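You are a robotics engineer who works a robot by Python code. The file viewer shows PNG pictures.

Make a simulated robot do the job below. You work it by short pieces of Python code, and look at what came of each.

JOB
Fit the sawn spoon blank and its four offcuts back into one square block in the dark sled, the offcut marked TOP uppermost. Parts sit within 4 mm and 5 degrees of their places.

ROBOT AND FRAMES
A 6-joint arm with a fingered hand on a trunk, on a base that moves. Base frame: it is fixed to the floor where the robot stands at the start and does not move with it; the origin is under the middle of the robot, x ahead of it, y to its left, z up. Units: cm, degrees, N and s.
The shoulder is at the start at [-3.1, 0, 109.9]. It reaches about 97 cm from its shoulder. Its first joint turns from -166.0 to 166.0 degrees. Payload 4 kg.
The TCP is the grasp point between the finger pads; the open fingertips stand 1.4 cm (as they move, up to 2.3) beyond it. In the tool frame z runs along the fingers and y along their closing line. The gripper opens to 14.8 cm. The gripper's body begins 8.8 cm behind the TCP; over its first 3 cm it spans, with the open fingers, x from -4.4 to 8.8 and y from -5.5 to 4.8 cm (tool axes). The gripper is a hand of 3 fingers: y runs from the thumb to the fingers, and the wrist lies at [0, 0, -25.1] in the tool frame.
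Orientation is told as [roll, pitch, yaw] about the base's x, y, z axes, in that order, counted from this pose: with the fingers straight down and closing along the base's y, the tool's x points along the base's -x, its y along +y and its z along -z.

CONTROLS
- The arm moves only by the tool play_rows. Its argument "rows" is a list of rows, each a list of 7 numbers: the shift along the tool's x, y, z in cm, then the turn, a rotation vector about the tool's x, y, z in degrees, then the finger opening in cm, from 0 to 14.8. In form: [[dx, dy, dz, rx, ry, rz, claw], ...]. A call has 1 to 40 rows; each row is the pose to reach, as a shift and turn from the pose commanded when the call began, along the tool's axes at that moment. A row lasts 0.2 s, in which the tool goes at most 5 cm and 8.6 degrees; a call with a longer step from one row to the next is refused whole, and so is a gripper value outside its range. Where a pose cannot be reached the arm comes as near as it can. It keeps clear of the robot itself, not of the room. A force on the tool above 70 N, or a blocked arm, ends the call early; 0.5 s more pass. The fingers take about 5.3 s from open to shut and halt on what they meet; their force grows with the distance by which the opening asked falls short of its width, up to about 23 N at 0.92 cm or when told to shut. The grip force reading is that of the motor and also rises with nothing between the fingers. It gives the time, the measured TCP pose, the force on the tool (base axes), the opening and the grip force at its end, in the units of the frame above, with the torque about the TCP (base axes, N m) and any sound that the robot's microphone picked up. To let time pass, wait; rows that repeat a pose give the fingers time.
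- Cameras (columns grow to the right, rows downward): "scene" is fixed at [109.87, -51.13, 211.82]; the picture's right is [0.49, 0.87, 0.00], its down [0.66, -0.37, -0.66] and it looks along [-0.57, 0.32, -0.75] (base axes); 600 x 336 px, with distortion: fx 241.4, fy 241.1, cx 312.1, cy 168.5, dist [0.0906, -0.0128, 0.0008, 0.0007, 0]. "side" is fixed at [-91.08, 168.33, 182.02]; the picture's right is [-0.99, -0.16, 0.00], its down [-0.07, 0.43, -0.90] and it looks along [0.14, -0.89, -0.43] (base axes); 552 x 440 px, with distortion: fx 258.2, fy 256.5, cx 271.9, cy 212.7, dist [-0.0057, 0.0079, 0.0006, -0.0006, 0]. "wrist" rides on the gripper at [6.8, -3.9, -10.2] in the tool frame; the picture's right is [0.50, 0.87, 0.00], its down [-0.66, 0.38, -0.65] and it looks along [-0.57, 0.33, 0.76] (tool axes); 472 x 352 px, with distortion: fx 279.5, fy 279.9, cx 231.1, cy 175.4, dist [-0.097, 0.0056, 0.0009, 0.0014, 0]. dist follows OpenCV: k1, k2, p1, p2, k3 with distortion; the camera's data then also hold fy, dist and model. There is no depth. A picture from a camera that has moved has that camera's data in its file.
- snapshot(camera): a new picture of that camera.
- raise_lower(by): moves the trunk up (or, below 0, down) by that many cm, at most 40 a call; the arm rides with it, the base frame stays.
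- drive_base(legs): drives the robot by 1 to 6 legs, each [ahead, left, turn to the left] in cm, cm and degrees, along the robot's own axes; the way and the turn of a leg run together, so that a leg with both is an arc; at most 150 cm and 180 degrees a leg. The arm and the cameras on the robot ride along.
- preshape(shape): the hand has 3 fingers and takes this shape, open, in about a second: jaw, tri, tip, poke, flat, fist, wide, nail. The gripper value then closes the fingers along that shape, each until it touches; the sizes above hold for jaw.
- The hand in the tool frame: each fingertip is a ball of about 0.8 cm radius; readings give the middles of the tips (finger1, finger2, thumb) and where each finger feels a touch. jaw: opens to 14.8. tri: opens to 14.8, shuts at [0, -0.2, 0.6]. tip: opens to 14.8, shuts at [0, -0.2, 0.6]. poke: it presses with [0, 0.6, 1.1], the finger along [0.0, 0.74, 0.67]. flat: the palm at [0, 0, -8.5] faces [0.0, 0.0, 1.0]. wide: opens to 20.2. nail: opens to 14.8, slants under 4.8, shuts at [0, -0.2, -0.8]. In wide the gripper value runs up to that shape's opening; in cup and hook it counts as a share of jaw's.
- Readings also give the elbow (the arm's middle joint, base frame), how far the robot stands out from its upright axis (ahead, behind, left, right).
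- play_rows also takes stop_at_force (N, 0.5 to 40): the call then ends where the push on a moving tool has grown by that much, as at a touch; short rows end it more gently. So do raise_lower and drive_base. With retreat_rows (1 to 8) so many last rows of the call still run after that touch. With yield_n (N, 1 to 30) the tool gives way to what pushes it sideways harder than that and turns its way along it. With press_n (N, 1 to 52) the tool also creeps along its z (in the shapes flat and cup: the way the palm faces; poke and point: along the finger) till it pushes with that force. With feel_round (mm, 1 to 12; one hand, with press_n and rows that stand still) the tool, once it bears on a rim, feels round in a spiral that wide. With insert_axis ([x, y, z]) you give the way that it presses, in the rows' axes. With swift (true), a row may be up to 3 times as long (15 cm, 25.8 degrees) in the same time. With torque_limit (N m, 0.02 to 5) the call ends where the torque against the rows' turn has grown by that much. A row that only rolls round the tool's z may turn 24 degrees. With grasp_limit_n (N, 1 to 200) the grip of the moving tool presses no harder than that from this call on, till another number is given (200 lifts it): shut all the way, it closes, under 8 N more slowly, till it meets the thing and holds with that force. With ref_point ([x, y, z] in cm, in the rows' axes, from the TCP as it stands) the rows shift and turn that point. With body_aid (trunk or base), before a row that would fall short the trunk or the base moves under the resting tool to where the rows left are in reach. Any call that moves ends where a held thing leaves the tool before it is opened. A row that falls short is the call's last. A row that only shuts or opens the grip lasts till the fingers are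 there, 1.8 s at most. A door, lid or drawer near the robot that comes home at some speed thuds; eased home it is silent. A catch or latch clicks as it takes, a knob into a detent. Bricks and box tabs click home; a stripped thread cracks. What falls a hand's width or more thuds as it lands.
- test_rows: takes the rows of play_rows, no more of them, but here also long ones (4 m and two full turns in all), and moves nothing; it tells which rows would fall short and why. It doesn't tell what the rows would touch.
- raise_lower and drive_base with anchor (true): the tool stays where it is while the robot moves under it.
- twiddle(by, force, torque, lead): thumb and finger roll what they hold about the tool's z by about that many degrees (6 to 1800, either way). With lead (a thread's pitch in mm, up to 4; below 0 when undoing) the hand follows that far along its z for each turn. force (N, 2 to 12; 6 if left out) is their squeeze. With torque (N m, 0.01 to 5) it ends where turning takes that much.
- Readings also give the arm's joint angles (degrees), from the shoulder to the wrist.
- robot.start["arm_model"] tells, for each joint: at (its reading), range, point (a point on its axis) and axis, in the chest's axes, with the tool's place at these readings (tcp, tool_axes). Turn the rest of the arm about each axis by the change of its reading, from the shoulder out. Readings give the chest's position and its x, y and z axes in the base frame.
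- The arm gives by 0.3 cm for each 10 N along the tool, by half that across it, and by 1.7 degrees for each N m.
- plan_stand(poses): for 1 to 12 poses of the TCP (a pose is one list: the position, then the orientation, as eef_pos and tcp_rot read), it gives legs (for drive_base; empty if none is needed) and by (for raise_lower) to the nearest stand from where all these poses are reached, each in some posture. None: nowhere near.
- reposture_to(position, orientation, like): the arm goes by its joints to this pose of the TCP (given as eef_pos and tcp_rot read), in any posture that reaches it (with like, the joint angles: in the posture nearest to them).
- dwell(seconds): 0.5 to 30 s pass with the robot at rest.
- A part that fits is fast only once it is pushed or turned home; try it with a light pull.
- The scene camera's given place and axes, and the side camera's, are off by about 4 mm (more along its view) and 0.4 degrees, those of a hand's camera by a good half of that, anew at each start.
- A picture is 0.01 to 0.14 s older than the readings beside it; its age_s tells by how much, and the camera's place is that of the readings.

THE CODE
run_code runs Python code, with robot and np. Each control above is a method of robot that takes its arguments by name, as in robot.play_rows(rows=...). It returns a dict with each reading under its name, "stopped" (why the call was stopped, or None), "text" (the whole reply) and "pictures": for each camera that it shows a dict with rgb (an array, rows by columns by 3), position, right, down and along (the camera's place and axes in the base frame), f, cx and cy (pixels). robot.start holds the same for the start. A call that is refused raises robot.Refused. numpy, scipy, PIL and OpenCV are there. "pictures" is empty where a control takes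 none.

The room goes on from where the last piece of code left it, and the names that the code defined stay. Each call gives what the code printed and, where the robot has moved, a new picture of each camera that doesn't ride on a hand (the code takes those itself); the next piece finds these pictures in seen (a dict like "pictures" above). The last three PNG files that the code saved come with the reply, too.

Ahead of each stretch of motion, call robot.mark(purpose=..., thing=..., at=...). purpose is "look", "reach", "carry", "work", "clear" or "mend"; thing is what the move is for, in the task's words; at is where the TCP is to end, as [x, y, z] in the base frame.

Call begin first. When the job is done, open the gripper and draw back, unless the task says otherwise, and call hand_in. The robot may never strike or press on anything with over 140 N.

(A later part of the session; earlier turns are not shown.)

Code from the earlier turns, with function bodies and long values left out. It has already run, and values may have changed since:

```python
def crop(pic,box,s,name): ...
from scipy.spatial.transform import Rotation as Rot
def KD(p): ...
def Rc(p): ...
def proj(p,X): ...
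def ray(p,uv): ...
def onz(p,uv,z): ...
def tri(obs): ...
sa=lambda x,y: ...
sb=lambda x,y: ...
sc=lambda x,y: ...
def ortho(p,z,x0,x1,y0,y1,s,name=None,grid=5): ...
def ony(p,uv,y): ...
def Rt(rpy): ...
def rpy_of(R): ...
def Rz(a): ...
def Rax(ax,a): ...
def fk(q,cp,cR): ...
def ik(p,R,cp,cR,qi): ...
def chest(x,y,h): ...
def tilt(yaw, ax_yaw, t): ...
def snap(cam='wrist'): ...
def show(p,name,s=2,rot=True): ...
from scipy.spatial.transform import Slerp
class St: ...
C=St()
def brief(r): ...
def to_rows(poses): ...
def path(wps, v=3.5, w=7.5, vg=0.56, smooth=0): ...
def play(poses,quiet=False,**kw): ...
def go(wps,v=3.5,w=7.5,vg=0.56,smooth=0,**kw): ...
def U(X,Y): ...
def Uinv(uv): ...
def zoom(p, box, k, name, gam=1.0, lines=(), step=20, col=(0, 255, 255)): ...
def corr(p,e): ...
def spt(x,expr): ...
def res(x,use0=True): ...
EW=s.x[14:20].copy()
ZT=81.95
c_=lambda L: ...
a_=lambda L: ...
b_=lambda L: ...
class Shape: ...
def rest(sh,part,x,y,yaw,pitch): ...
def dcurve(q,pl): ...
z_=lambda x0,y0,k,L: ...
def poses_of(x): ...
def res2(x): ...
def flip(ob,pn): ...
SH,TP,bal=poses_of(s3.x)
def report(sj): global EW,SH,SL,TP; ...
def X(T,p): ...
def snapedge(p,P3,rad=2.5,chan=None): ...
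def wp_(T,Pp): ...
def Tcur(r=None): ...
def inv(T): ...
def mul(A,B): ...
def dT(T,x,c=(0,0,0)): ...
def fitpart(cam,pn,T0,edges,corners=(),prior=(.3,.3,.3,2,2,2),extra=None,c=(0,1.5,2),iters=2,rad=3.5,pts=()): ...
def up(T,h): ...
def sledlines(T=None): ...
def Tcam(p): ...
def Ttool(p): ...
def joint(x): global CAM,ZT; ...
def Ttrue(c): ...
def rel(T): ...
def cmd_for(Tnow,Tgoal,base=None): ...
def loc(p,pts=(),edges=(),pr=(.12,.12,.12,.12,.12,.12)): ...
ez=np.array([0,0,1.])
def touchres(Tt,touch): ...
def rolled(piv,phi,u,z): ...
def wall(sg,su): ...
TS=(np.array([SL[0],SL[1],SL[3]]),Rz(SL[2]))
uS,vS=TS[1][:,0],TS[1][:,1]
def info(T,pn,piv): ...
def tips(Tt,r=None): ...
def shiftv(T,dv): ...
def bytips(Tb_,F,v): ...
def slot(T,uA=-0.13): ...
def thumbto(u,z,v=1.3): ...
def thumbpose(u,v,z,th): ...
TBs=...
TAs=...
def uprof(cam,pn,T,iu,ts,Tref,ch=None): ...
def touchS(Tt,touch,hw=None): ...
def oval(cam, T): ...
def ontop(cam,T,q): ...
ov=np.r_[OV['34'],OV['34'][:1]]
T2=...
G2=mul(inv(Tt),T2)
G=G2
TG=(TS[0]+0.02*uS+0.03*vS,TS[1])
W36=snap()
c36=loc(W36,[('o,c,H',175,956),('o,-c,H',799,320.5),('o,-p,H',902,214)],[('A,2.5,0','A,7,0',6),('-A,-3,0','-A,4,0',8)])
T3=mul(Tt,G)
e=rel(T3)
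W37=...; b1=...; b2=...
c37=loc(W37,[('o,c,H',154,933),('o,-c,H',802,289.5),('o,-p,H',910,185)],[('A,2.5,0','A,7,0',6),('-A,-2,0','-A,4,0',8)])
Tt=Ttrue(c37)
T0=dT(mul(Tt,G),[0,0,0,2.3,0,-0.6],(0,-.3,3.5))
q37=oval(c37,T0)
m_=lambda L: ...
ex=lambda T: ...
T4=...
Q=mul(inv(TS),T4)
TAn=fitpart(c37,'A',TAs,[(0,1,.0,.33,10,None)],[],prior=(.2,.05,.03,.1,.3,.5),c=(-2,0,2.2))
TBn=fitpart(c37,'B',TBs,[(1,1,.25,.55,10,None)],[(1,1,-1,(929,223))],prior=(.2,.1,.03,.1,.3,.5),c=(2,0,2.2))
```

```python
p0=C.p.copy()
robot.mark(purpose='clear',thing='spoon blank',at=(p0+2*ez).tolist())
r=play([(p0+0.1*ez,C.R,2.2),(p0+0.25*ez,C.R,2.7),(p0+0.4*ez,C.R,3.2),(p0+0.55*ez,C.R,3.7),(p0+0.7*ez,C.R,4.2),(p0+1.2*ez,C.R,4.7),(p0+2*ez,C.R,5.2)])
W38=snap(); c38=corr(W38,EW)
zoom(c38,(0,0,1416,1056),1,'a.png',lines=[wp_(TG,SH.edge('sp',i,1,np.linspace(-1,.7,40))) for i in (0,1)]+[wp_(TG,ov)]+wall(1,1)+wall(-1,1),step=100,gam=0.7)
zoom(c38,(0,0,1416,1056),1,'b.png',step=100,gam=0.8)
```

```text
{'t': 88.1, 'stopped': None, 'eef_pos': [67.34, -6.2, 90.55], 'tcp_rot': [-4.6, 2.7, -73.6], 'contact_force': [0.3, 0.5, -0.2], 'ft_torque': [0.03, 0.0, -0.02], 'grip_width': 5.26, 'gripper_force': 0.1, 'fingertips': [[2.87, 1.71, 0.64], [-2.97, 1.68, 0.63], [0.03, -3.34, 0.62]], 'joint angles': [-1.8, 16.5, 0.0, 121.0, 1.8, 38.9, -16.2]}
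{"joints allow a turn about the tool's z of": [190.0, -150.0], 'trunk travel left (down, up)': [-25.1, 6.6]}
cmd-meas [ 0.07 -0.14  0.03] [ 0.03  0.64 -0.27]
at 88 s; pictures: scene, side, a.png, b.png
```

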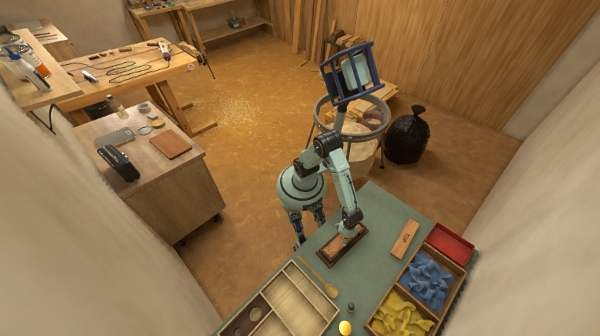

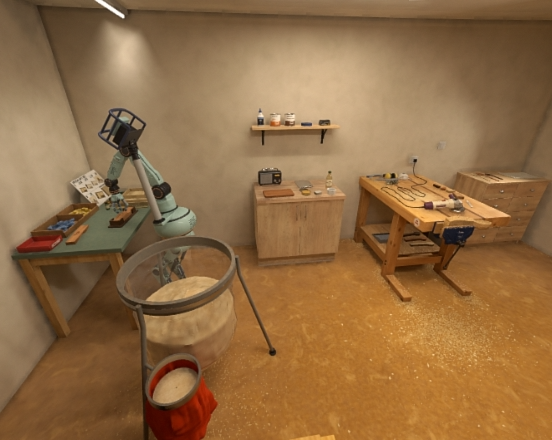

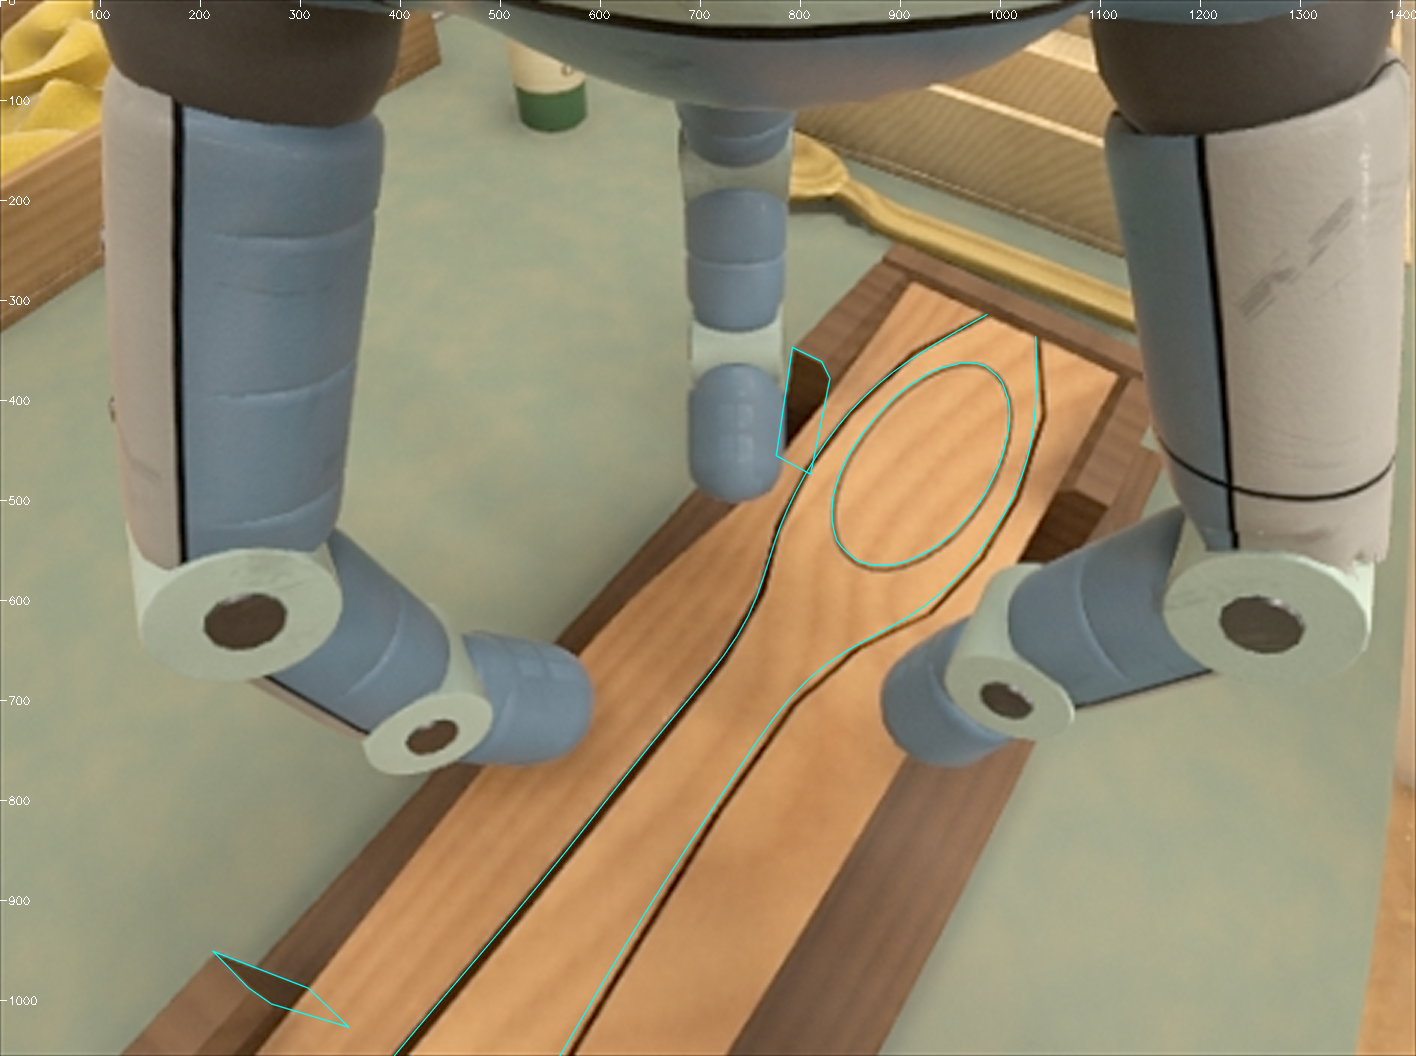

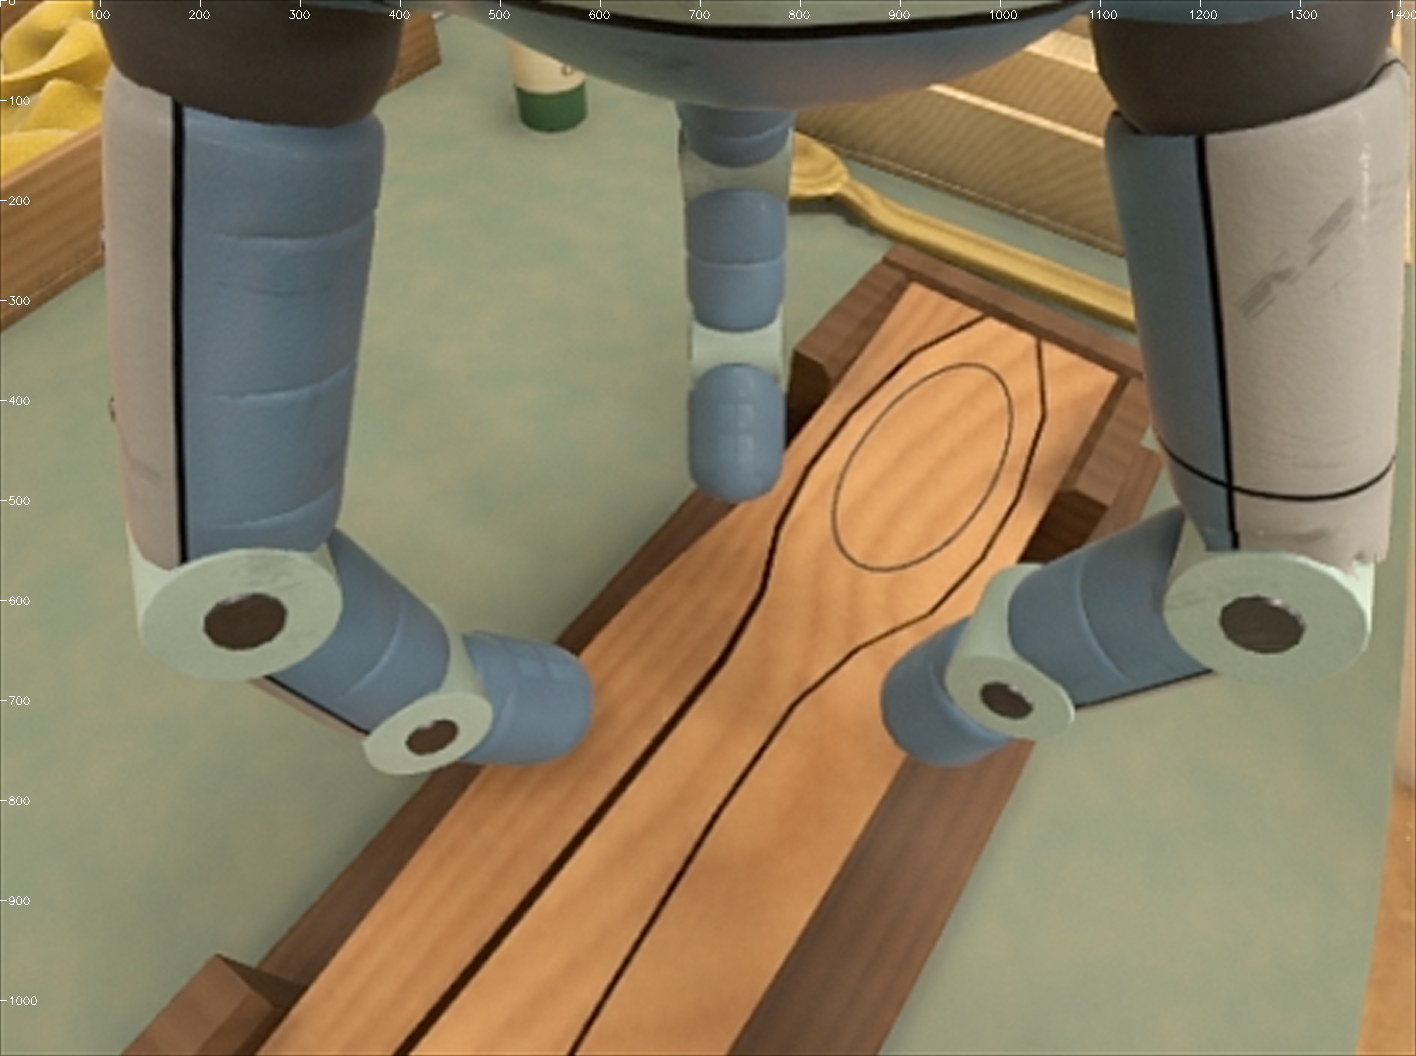

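```python
C.p=C.p-np.array([0.06,-0.1,0]); C.R=Rot.from_rotvec(np.radians([0,-0.45,0.22])).as_matrix()@C.R
gT=X(TP['top'],[1.38,0.5,5.25]); RT=Rt([0,0,-90+22.9]); print(gT)
robot.mark(purpose='reach',thing='offcut marked TOP',at=gT.tolist())
r=go([(np.array([71,5,92.3]),Slerp([0,1],Rot.from_matrix([C.R,RT]))(0.35).as_matrix(),7.0),(gT+4*ez,RT,10.0)],v=3.2,smooth=2)
W39=snap(); c39=corr(W39,EW)
zoom(c39,(0,0,1416,1056),1,'a.png',lines=SH.lines('top',TP['top']),step=100)
zoom(c39,(880,250,1180,450),4,'b.png')
crop(snap('scene'),(310,205,380,275),12,'c.png')
```

```text
[82.89 25.95 84.48]
{'t': 90.9, 'stopped': None, 'eef_pos': [83.02, 25.9, 88.36], 'tcp_rot': [-0.4, -0.2, -67.2], 'contact_force': [-0.5, 0.1, -0.5], 'ft_torque': [0.01, 0.0, 0.0], 'grip_width': 9.77, 'gripper_force': 0.2, 'fingertips': [[5.04, 2.92, 0.61], [-5.04, 2.84, 0.56], [0.01, -5.78, 0.59]], 'joint angles': [-32.4, 48.5, 0.0, 64.5, -5.6, 60.0, 12.1]}
{"joints allow a turn about the tool's z of": [160.0, -180.0], 'trunk travel left (down, up)': [-25.1, 6.6]}
cmd-meas [-0.13  0.05  0.12] [ 0.34 -0.29  0.1 ]
at 91 s; pictures: scene, side, a.png, b.png, c.png
```

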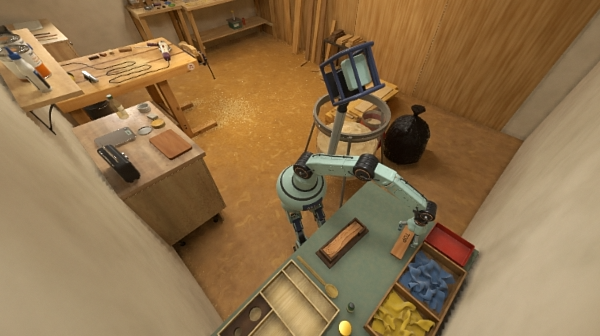

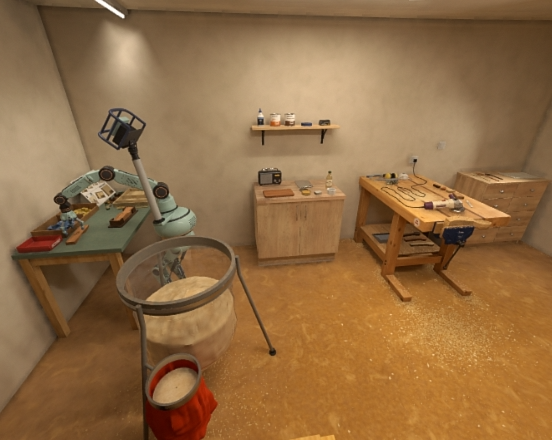

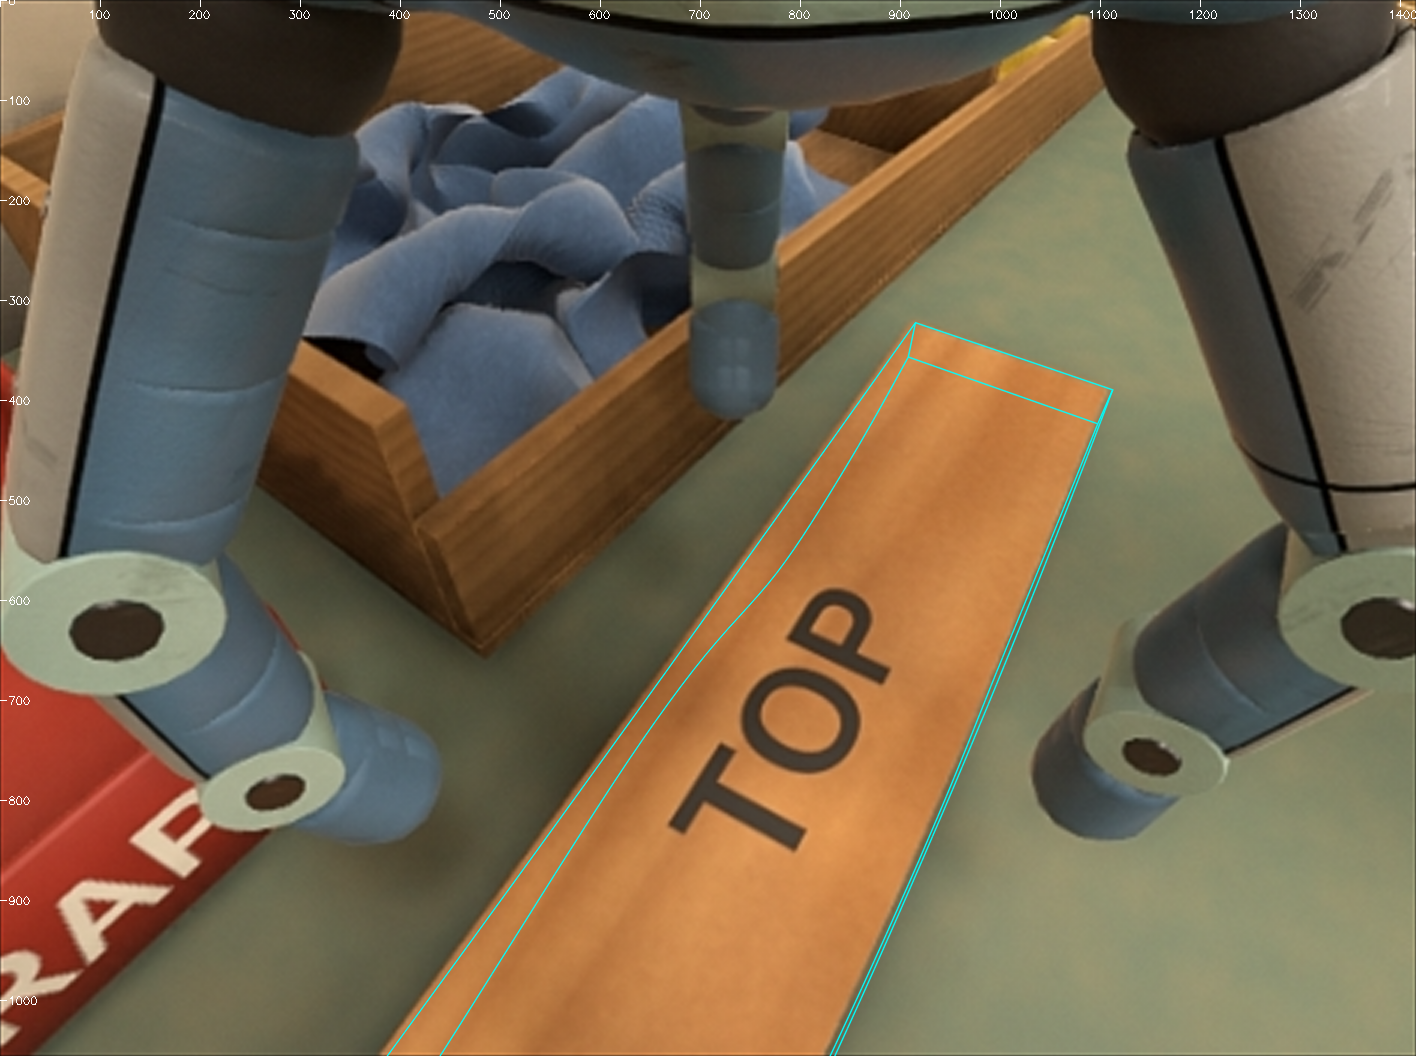

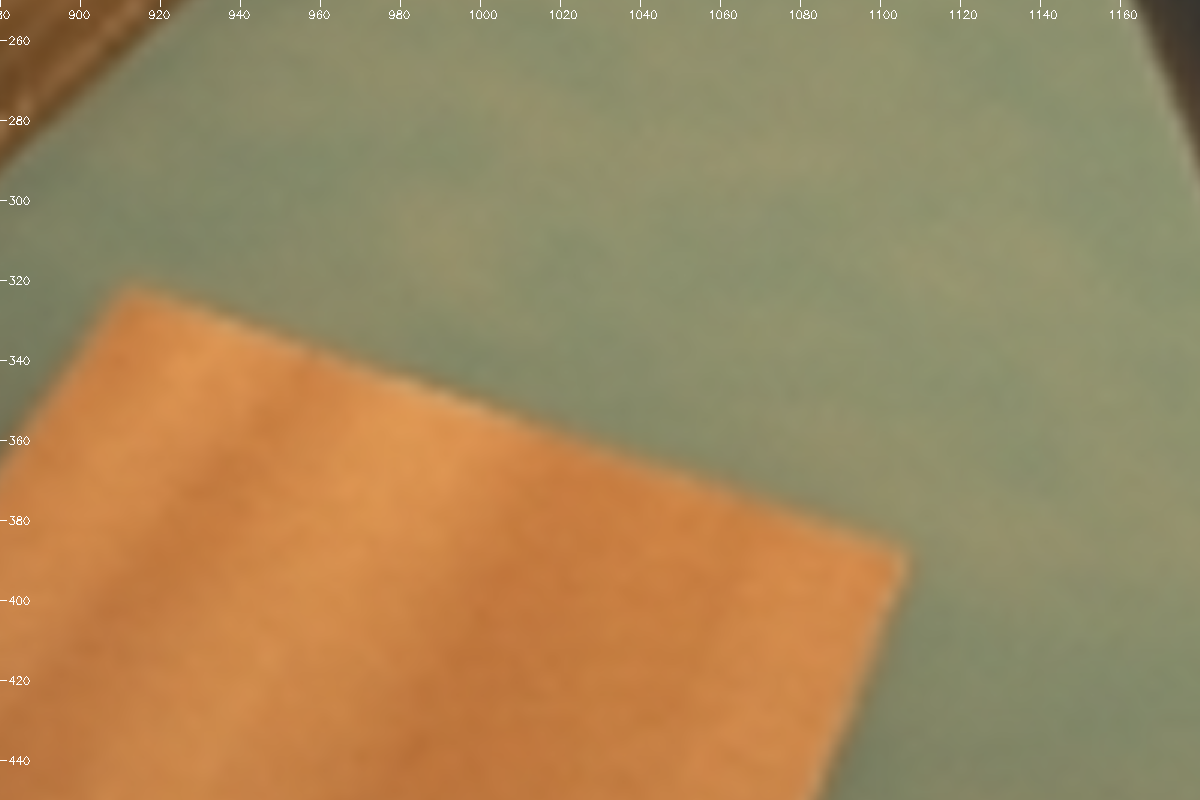

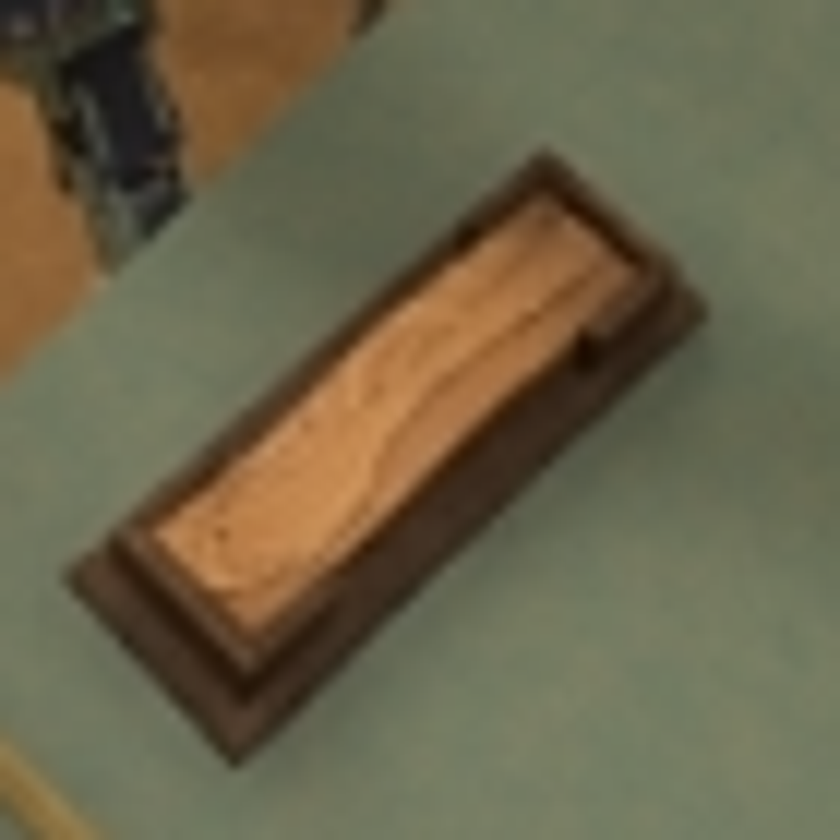

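```python
Tedges=[(1,1,-.95,.45,20),(0,1,-.95,.4,20)]
TT=fitpart(c39,'top',TP['top'],Tedges,[(1,1,-1,(912,320)),(0,1,-1,(1109,387))],prior=(.2,.2,.1,.3,.3,1),c=(0,0,5))
ob=[X(inv(TT),onz(c39,U(*a),ZT)) for a in [(487,657),(740,425),(270,835),(50,1040)]]; print(np.array(ob))
yawT=np.degrees(np.arctan2(TT[1][1,0],TT[1][0,0])); RT=Rt([0,0,yawT-90])
gT=X(TT,[1.36,0.5,5.22]); off=C.p-Ttool(W39)[0]; print(gT,off)
gT=gT+off*np.array([1,1,0]); gT[2]=84.45
if min(o[0] for o in ob)>6.5:
    robot.mark(purpose='reach',thing='offcut marked TOP',at=gT.tolist())
    ps=path([(gT,RT,9.5)],v=1.4)+[(gT,RT,9.0),(gT,RT,6.0)]
    r=play(ps,grasp_limit_n=9)
    W40=snap(); c40=corr(W40,EW)
    zoom(c40,(0,0,1416,1056),1,'a.png',lines=SH.lines('top',TT),step=100)
```

```text
fit [ 0.13 -0.09 -0.06 -0.11  0.04 -0.08] sd [0.01 0.08 0.03 0.21 0.27 0.07] rms 0.18
[[ 7.48  1.2   2.91]
 [ 6.28 -8.82  2.9 ]
 [ 8.58  6.93  2.92]
 [ 9.18 12.16  2.92]]
[83.03 25.91 84.39] [0.06 0.07 0.11]
at 91 s; pictures: none, as the robot has not moved
```

```python
robot.mark(purpose='reach',thing='offcut marked TOP',at=gT.tolist())
yT=RT[:,1]
ps=path([(gT-0.05*yT,RT,9.4)],v=1.4)+[(gT,RT,8.9),(gT,RT,6.0)]
r=play(ps,grasp_limit_n=9)
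W40=snap(); c40=corr(W40,EW)
zoom(c40,(0,0,1416,1056),1,'a.png',lines=SH.lines('top',TT),step=100)
```

```text
{'t': 93.3, 'stopped': None, 'eef_pos': [83.21, 25.85, 84.36], 'tcp_rot': [-0.2, 0.0, -67.3], 'contact_force': [-0.7, -0.2, 0.0], 'ft_torque': [0.0, -0.01, 0.01], 'grip_width': 7.02, 'gripper_force': 9.1, 'fingertips': [[3.17, 2.07, 0.48], [-3.08, 2.07, 0.54], [-0.02, -4.76, 0.63]], 'joint angles': [-31.9, 52.1, 0.0, 64.5, -5.7, 56.3, 12.0]}
{'touch': [[3.12, 1.55, 0.56], [-3.05, 1.64, 0.52], [0.0, -4.19, 0.59]], "joints allow a turn about the tool's z of": [160.0, -180.0], 'trunk travel left (down, up)': [-25.1, 6.6]}
cmd-meas [-0.12  0.13  0.09] [ 0.08 -0.18  0.12]
at 93 s; pictures: scene, side, a.png
```

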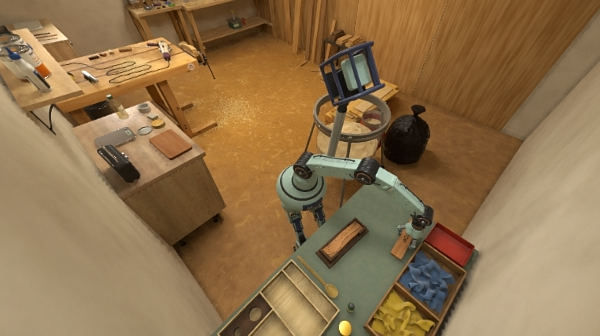

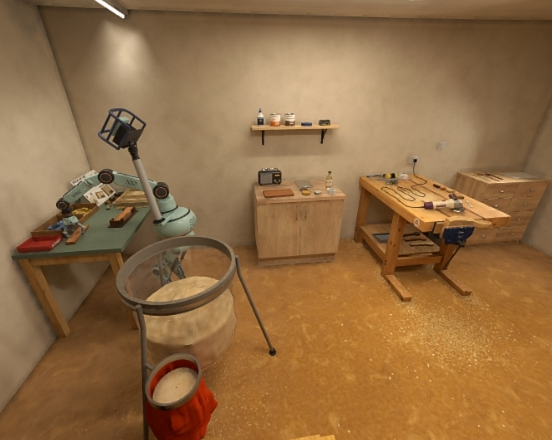

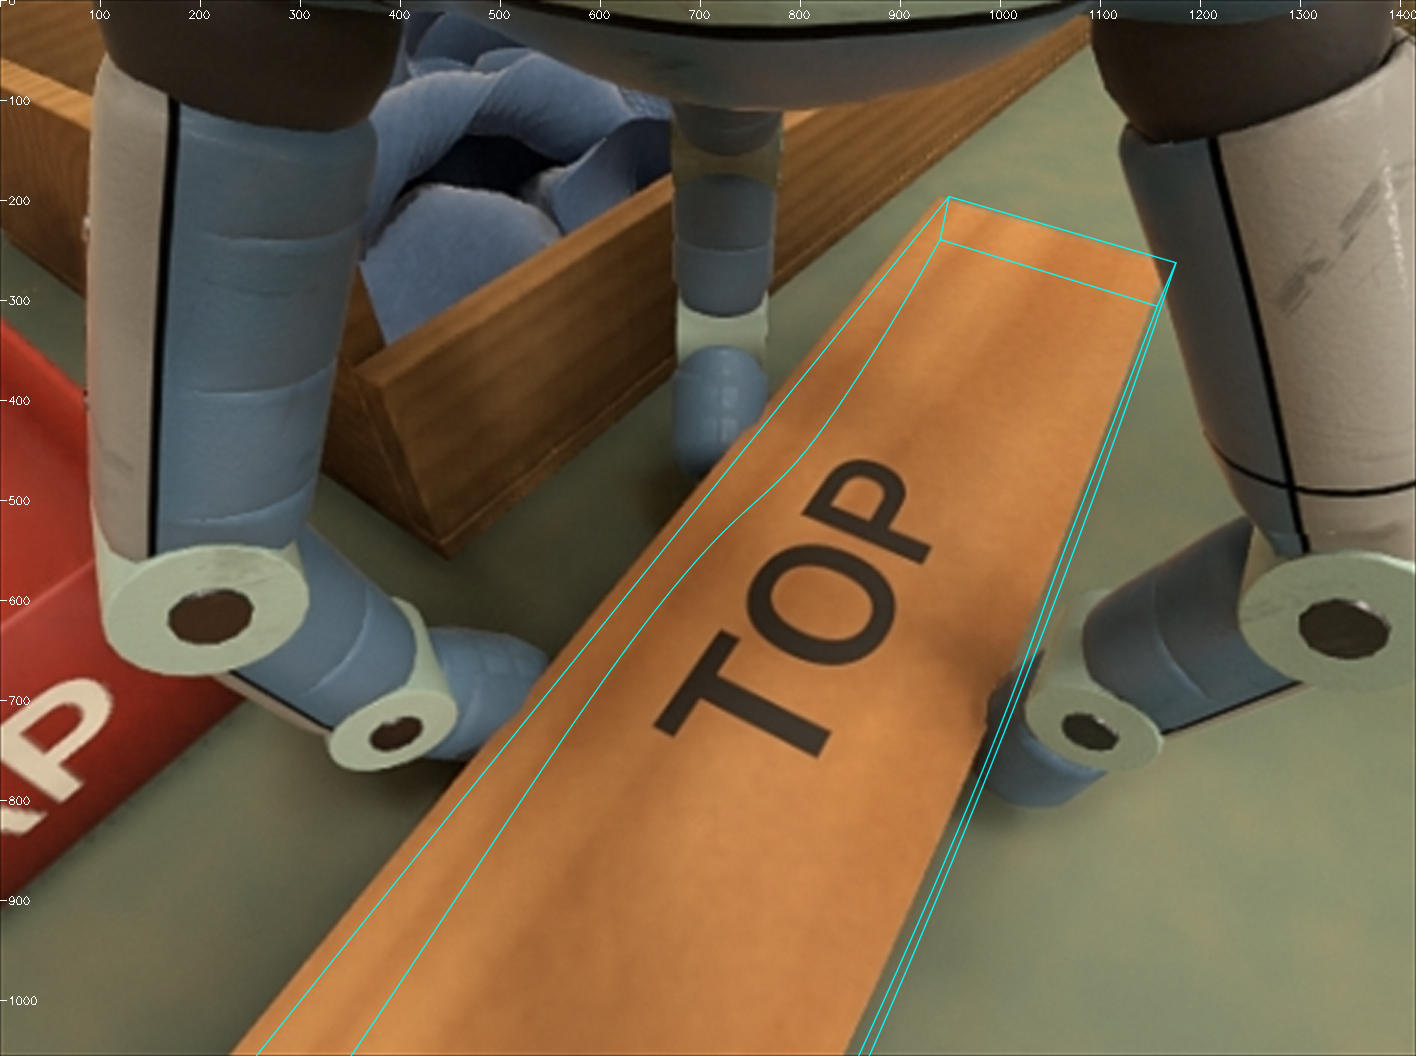

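```python
T40=Ttool(W40)
Tedges=[(1,1,-.95,-.35,8),(1,1,-.05,.12,4),(1,1,.35,.52,6),(0,1,-.8,-.1,10),(0,1,.17,.3,5)]
TT1=fitpart(c40,'top',dT(TT,[0.18,0,0,0,0,0]),Tedges,[(1,1,-1,(942,193))],prior=(.2,.12,.08,.3,.5,1),extra=touchS(T40,C.last['touch'],2.9),c=(0,0,5),iters=3)
G=mul(inv(T40),TT1); ft=wp_(inv(G),np.array(C.last['fingertips'])); print(ft)
Th=mul(up(TS,2.4),inv(G)); print(Th[0],rpy_of(Th[1]))
if ft[:,2].max()<5.05:
    robot.mark(purpose='carry',thing='offcut marked TOP',at=mul(TS,inv(G))[0].tolist())
    Rm=Slerp([0,1],Rot.from_matrix([RT,Th[1]]))([0.1,0.9]).as_matrix()
    C0=C.p.copy()
    ps=[(gT+0.5*ez,RT,6.0),(gT+1.8*ez-0.2*yT,RT,6.0)]
    C.p=ps[-1][0]
    ps+=path([(gT+np.array([-3,-4,7.5]),Rm[0],6.0),(Th[0]+np.array([1.5,3,1.3]),Rm[1],6.0),(Th[0]+np.array([.3,.6,.4]),Th[1],6.0)],v=2.8,w=5,smooth=2)+[(Th[0],Th[1],6.0)]
    C.p=C0
    r=play(ps)
    W41=snap(); c41=corr(W41,EW)
    zoom(c41,(0,0,1416,1056),1,'a.png',lines=SH.lines('top',mul(Ttool(W41),G))+wall(1,1)+wall(-1,1)+wall(-1,-1),step=100,gam=0.7)
    zoom(c41,(780,160,1220,580),2.5,'b.png',gam=0.7)
```

```text
fit [ 0.05 -0.03  0.02  0.02  0.06 -0.15] sd [0.01 0.08 0.03 0.15 0.48 0.07] rms 0.42
[[ 3.3   3.73  4.72]
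 [ 3.31 -2.52  4.67]
 [-3.52  0.53  4.59]]
[67.77 -5.35 91.02] [ -0.15  -0.04 -77.69]
{'t': 97.0, 'stopped': None, 'eef_pos': [67.8, -5.25, 91.08], 'tcp_rot': [-0.4, 0.2, -77.8], 'contact_force': [0.1, -0.6, -2.4], 'ft_torque': [0.01, -0.03, 0.01], 'grip_width': 6.96, 'gripper_force': 8.8, 'fingertips': [[2.98, 2.2, 0.51], [-2.97, 2.17, 0.49], [0.08, -4.77, 0.63]], 'joint angles': [-4.1, 14.1, 0.0, 124.0, -0.9, 33.4, -7.4]}
{'touch': [[3.08, 1.59, 0.52], [-2.96, 1.65, 0.49], [-0.01, -4.23, 0.58]], "joints allow a turn about the tool's z of": [180.0, -160.0], 'trunk travel left (down, up)': [-25.1, 6.6]}
cmd-meas [-0.03 -0.1  -0.06] [-0.18 -0.29  0.11]
at 97 s; pictures: scene, side, a.png, b.png
```

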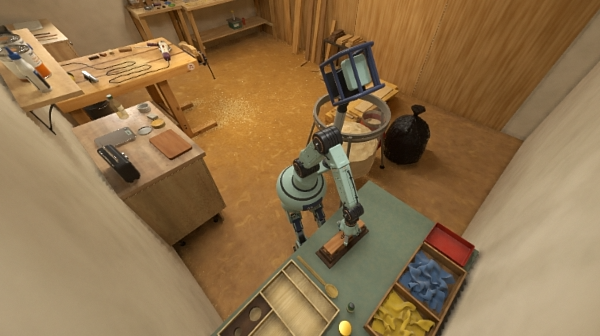

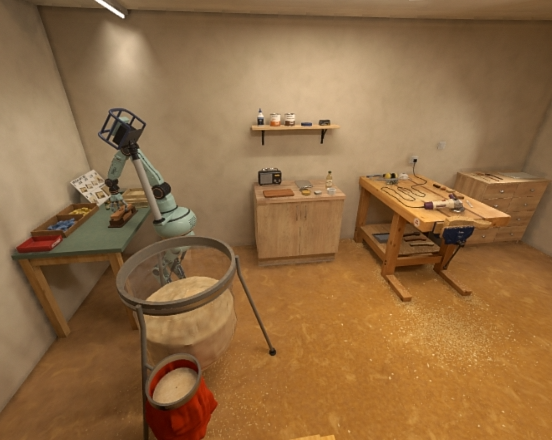

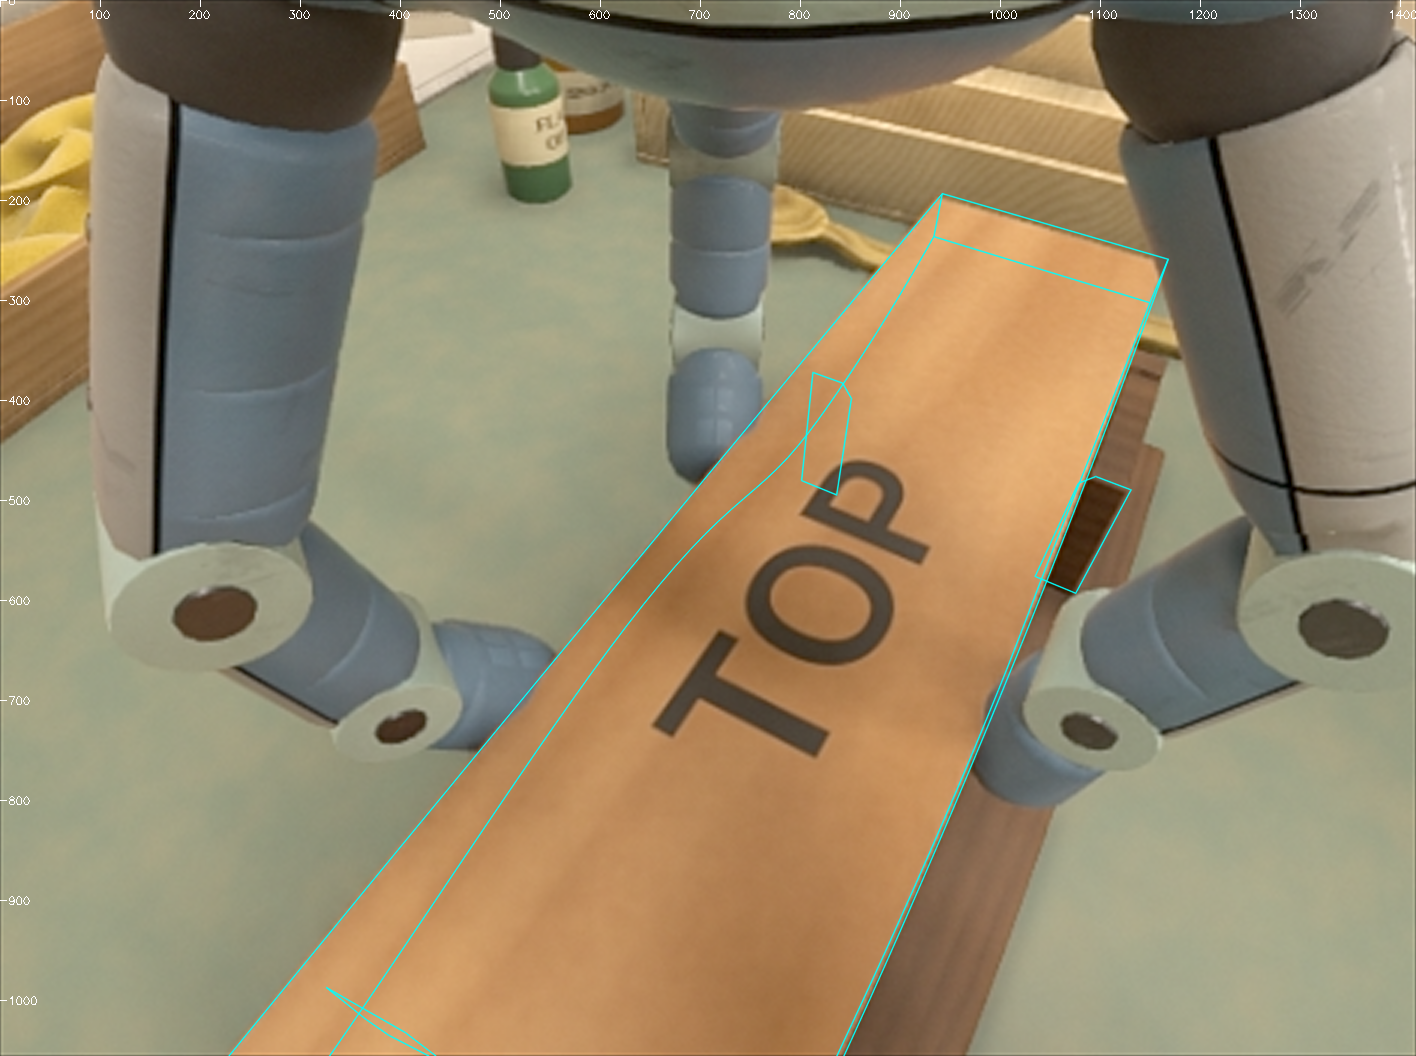

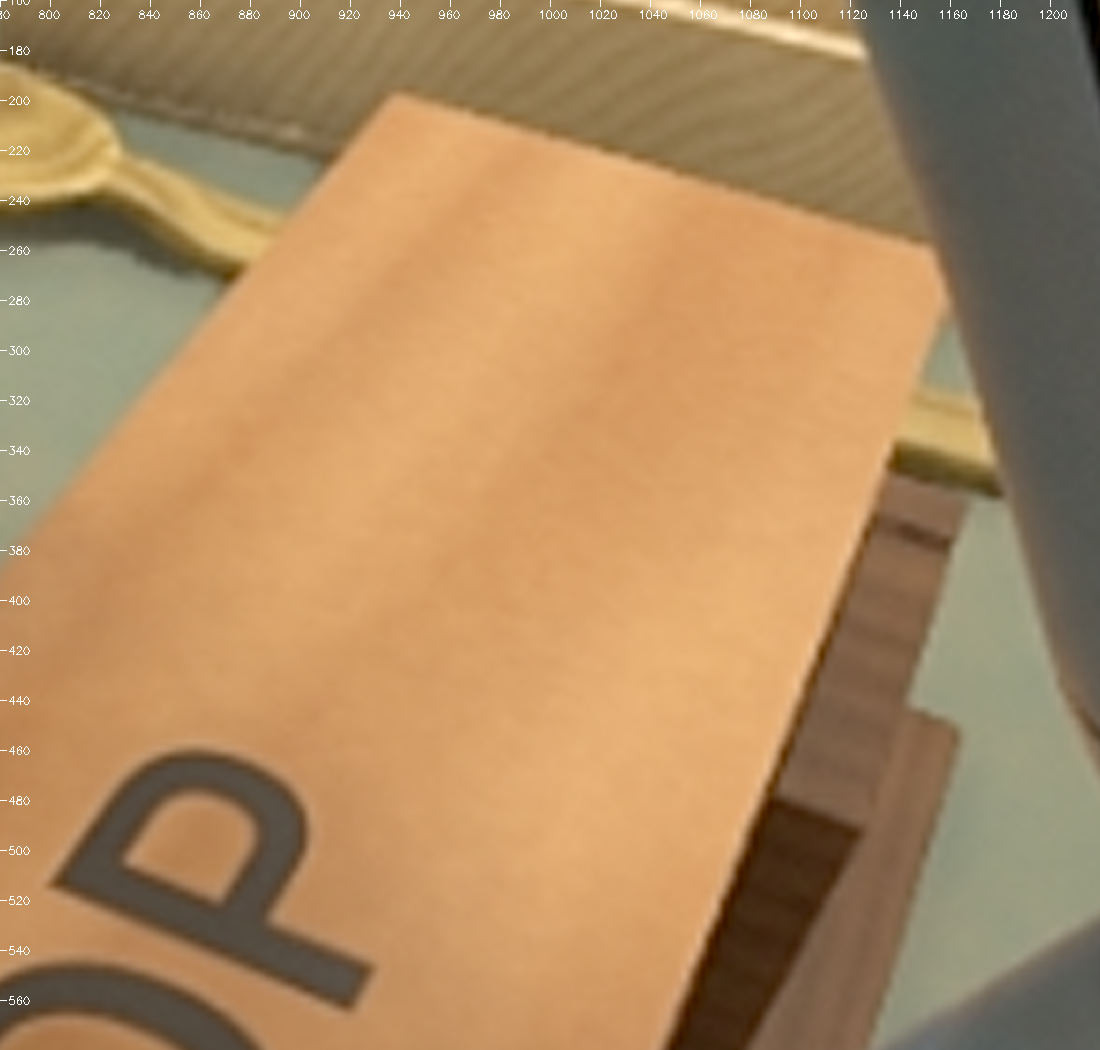

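```python
c41=loc(W41,[('-o,-c,H',1126.5,491.5),('-o,-p,H',1168,357),('-A,-B,0',1165.5,451),('-o,-c,0',1073,595)],[('-A,0.5,0','-A,5,0',8)])
Tt=Ttrue(c41); print(Tt[0],C.p)
T5=fitpart(c41,'top',mul(Tt,G),[(1,1,-.95,-.35,8),(1,1,-.05,.12,4),(1,1,.35,.52,6),(0,1,-.6,-.1,10,[1,1,0]),(0,1,.17,.3,5,[1,1,0])],[(1,1,-1,(939,195.5))],prior=(.1,.05,.08,.3,.5,.5),c=(0,0,5))
e=rel(T5); print(e); G=mul(inv(Tt),T5)
if abs(e[0][0])<0.4 and abs(e[0][1])<0.4 and abs(e[1]).max()<1.2:
    TG2=(TS[0]-0.01*vS,TS[1])
    b1=cmd_for(T5,up(TG2,1.6)); b2=cmd_for(T5,up(TG2,-0.1)); OFF=C.p-Tt[0]
    r=go([(*b1,6.0),(*b2,6.0)],v=0.35,stop_at_force=6)
    W42=snap(); c42=corr(W42,EW)
    zoom(c42,(0,0,1416,1056),1,'a.png',lines=SH.lines('top',TS)+wall(1,1)+wall(-1,1)+wall(-1,-1),step=100,gam=0.7)
    print(rel(mul(Ttool(W42),G)),rel(mul(Tcur(),G)))
```

```text
loc [-0.08  0.03 -0.01  0.03  0.04  0.01] rms 0.68
[67.63 -5.22 91.07] [67.77 -5.35 91.02]
fit [ 0.02  0.02 -0.02  0.1   0.07  0.07] sd [0.01 0.05 0.03 0.14 0.49 0.07] rms 0.2
(array([-0.12,  0.22,  2.43]), array([ 0.46,  0.32, -0.11]))
{'t': 98.9, 'stopped': None, 'eef_pos': [67.94, -5.56, 88.57], 'tcp_rot': [-0.2, -0.6, -77.9], 'contact_force': [-0.2, 0.7, 3.1], 'ft_torque': [0.06, 0.04, 0.02], 'grip_width': 6.97, 'gripper_force': 8.8, 'fingertips': [[2.96, 2.11, 0.47], [-2.97, 2.11, 0.51], [0.05, -4.74, 0.58]], 'joint angles': [-4.2, 17.3, 0.0, 124.4, -2.6, 29.8, -5.7]}
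{'touch': [[2.94, 1.55, 0.51], [-3.07, 1.6, 0.52], [0.03, -4.16, 0.59]], "joints allow a turn about the tool's z of": [180.0, -160.0], 'trunk travel left (down, up)': [-25.1, 6.6]}
cmd-meas [-0.04  0.04 -0.07] [ 0.18 -0.34  0.33]
(array([ 0.11, -0.23,  0.11]), array([-0.47,  0.2 , -0.19])) (array([ 0.13, -0.26, -0.07]), array([-0.47,  0.12, -0.14]))
at 99 s; pictures: scene, side, a.png
```

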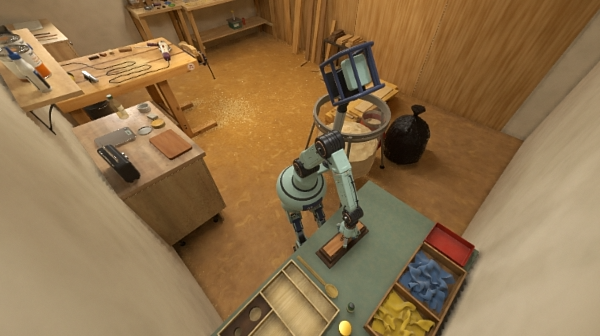

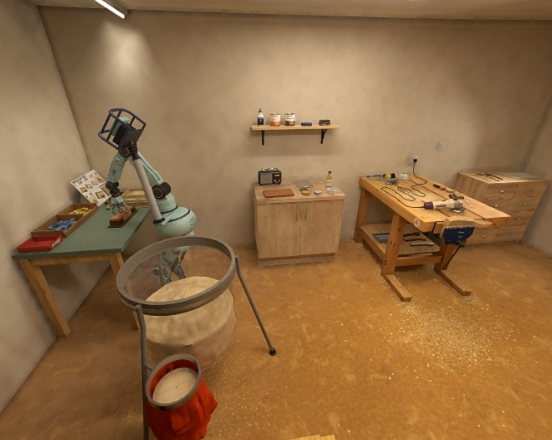

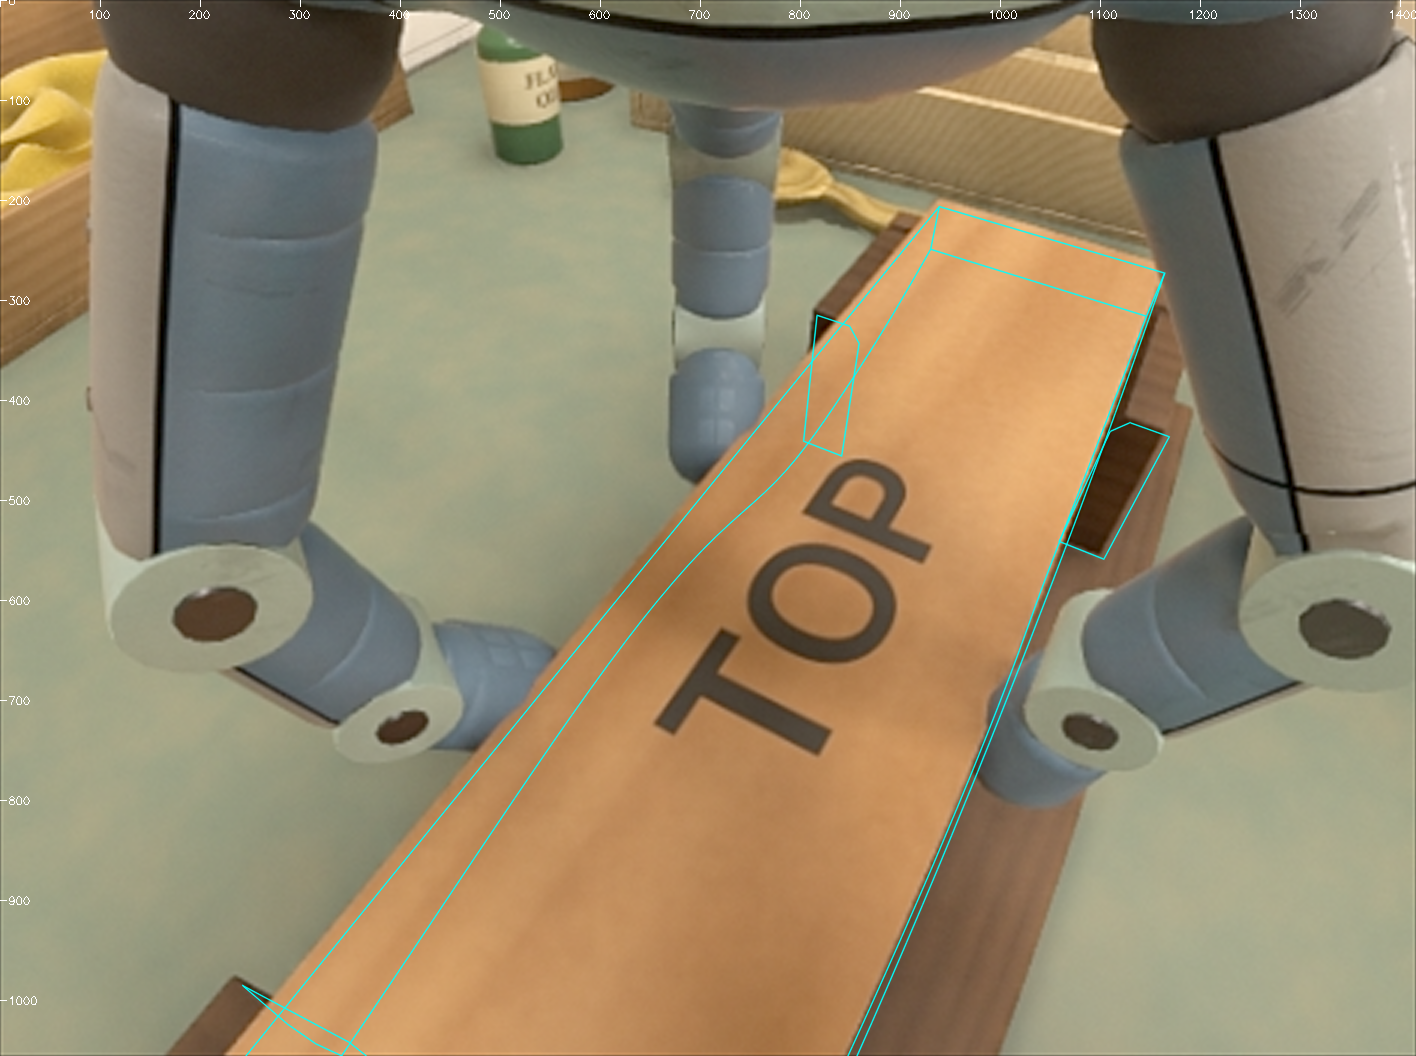

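```python
c42=loc(W42,[('o,c,H',234,975),('o,-c,H',813,310),('o,-p,H',901,209),('-o,-c,H',1163,432),('-o,-c,0',1099,556),('-A,-B,0',1194,407)],[('-A,0.5,0','-A,4.5,0',8)])
Tt=Ttrue(c42); print(Tt[0],C.p)
T6=fitpart(c42,'top',mul(Tt,G),[(1,1,-.95,-.35,8,[1,1,0]),(1,1,-.05,.12,4),(1,1,.35,.48,6),(0,1,-.7,-.1,10,[1,1,0]),(0,1,.17,.3,5,[1,1,0])],[(1,1,-1,(938,197))],prior=(.1,.05,.08,.3,.5,.5),c=(0,0,5))
print(rel(T6), X(mul(inv(TS),T6),(0,0,4.4)))
zoom(c42,(780,160,1220,580),2.5,'b.png',gam=0.7,lines=wall(-1,1)+wall(-1,-1)+SH.lines('top',T6))
```

```text
loc [-0.1  -0.1  -0.01 -0.05  0.02  0.08] rms 0.51
[67.79 -5.54 88.68] [67.9  -5.52 88.5 ]
fit [-0.03  0.03  0.05  0.35 -0.03 -0.01] sd [0.01 0.05 0.03 0.15 0.49 0.07] rms 0.36
(array([-0.06, -0.14,  0.1 ]), array([-0.11,  0.26, -0.15])) [-0.04 -0.13  4.5 ]
at 99 s; pictures: b.png
```

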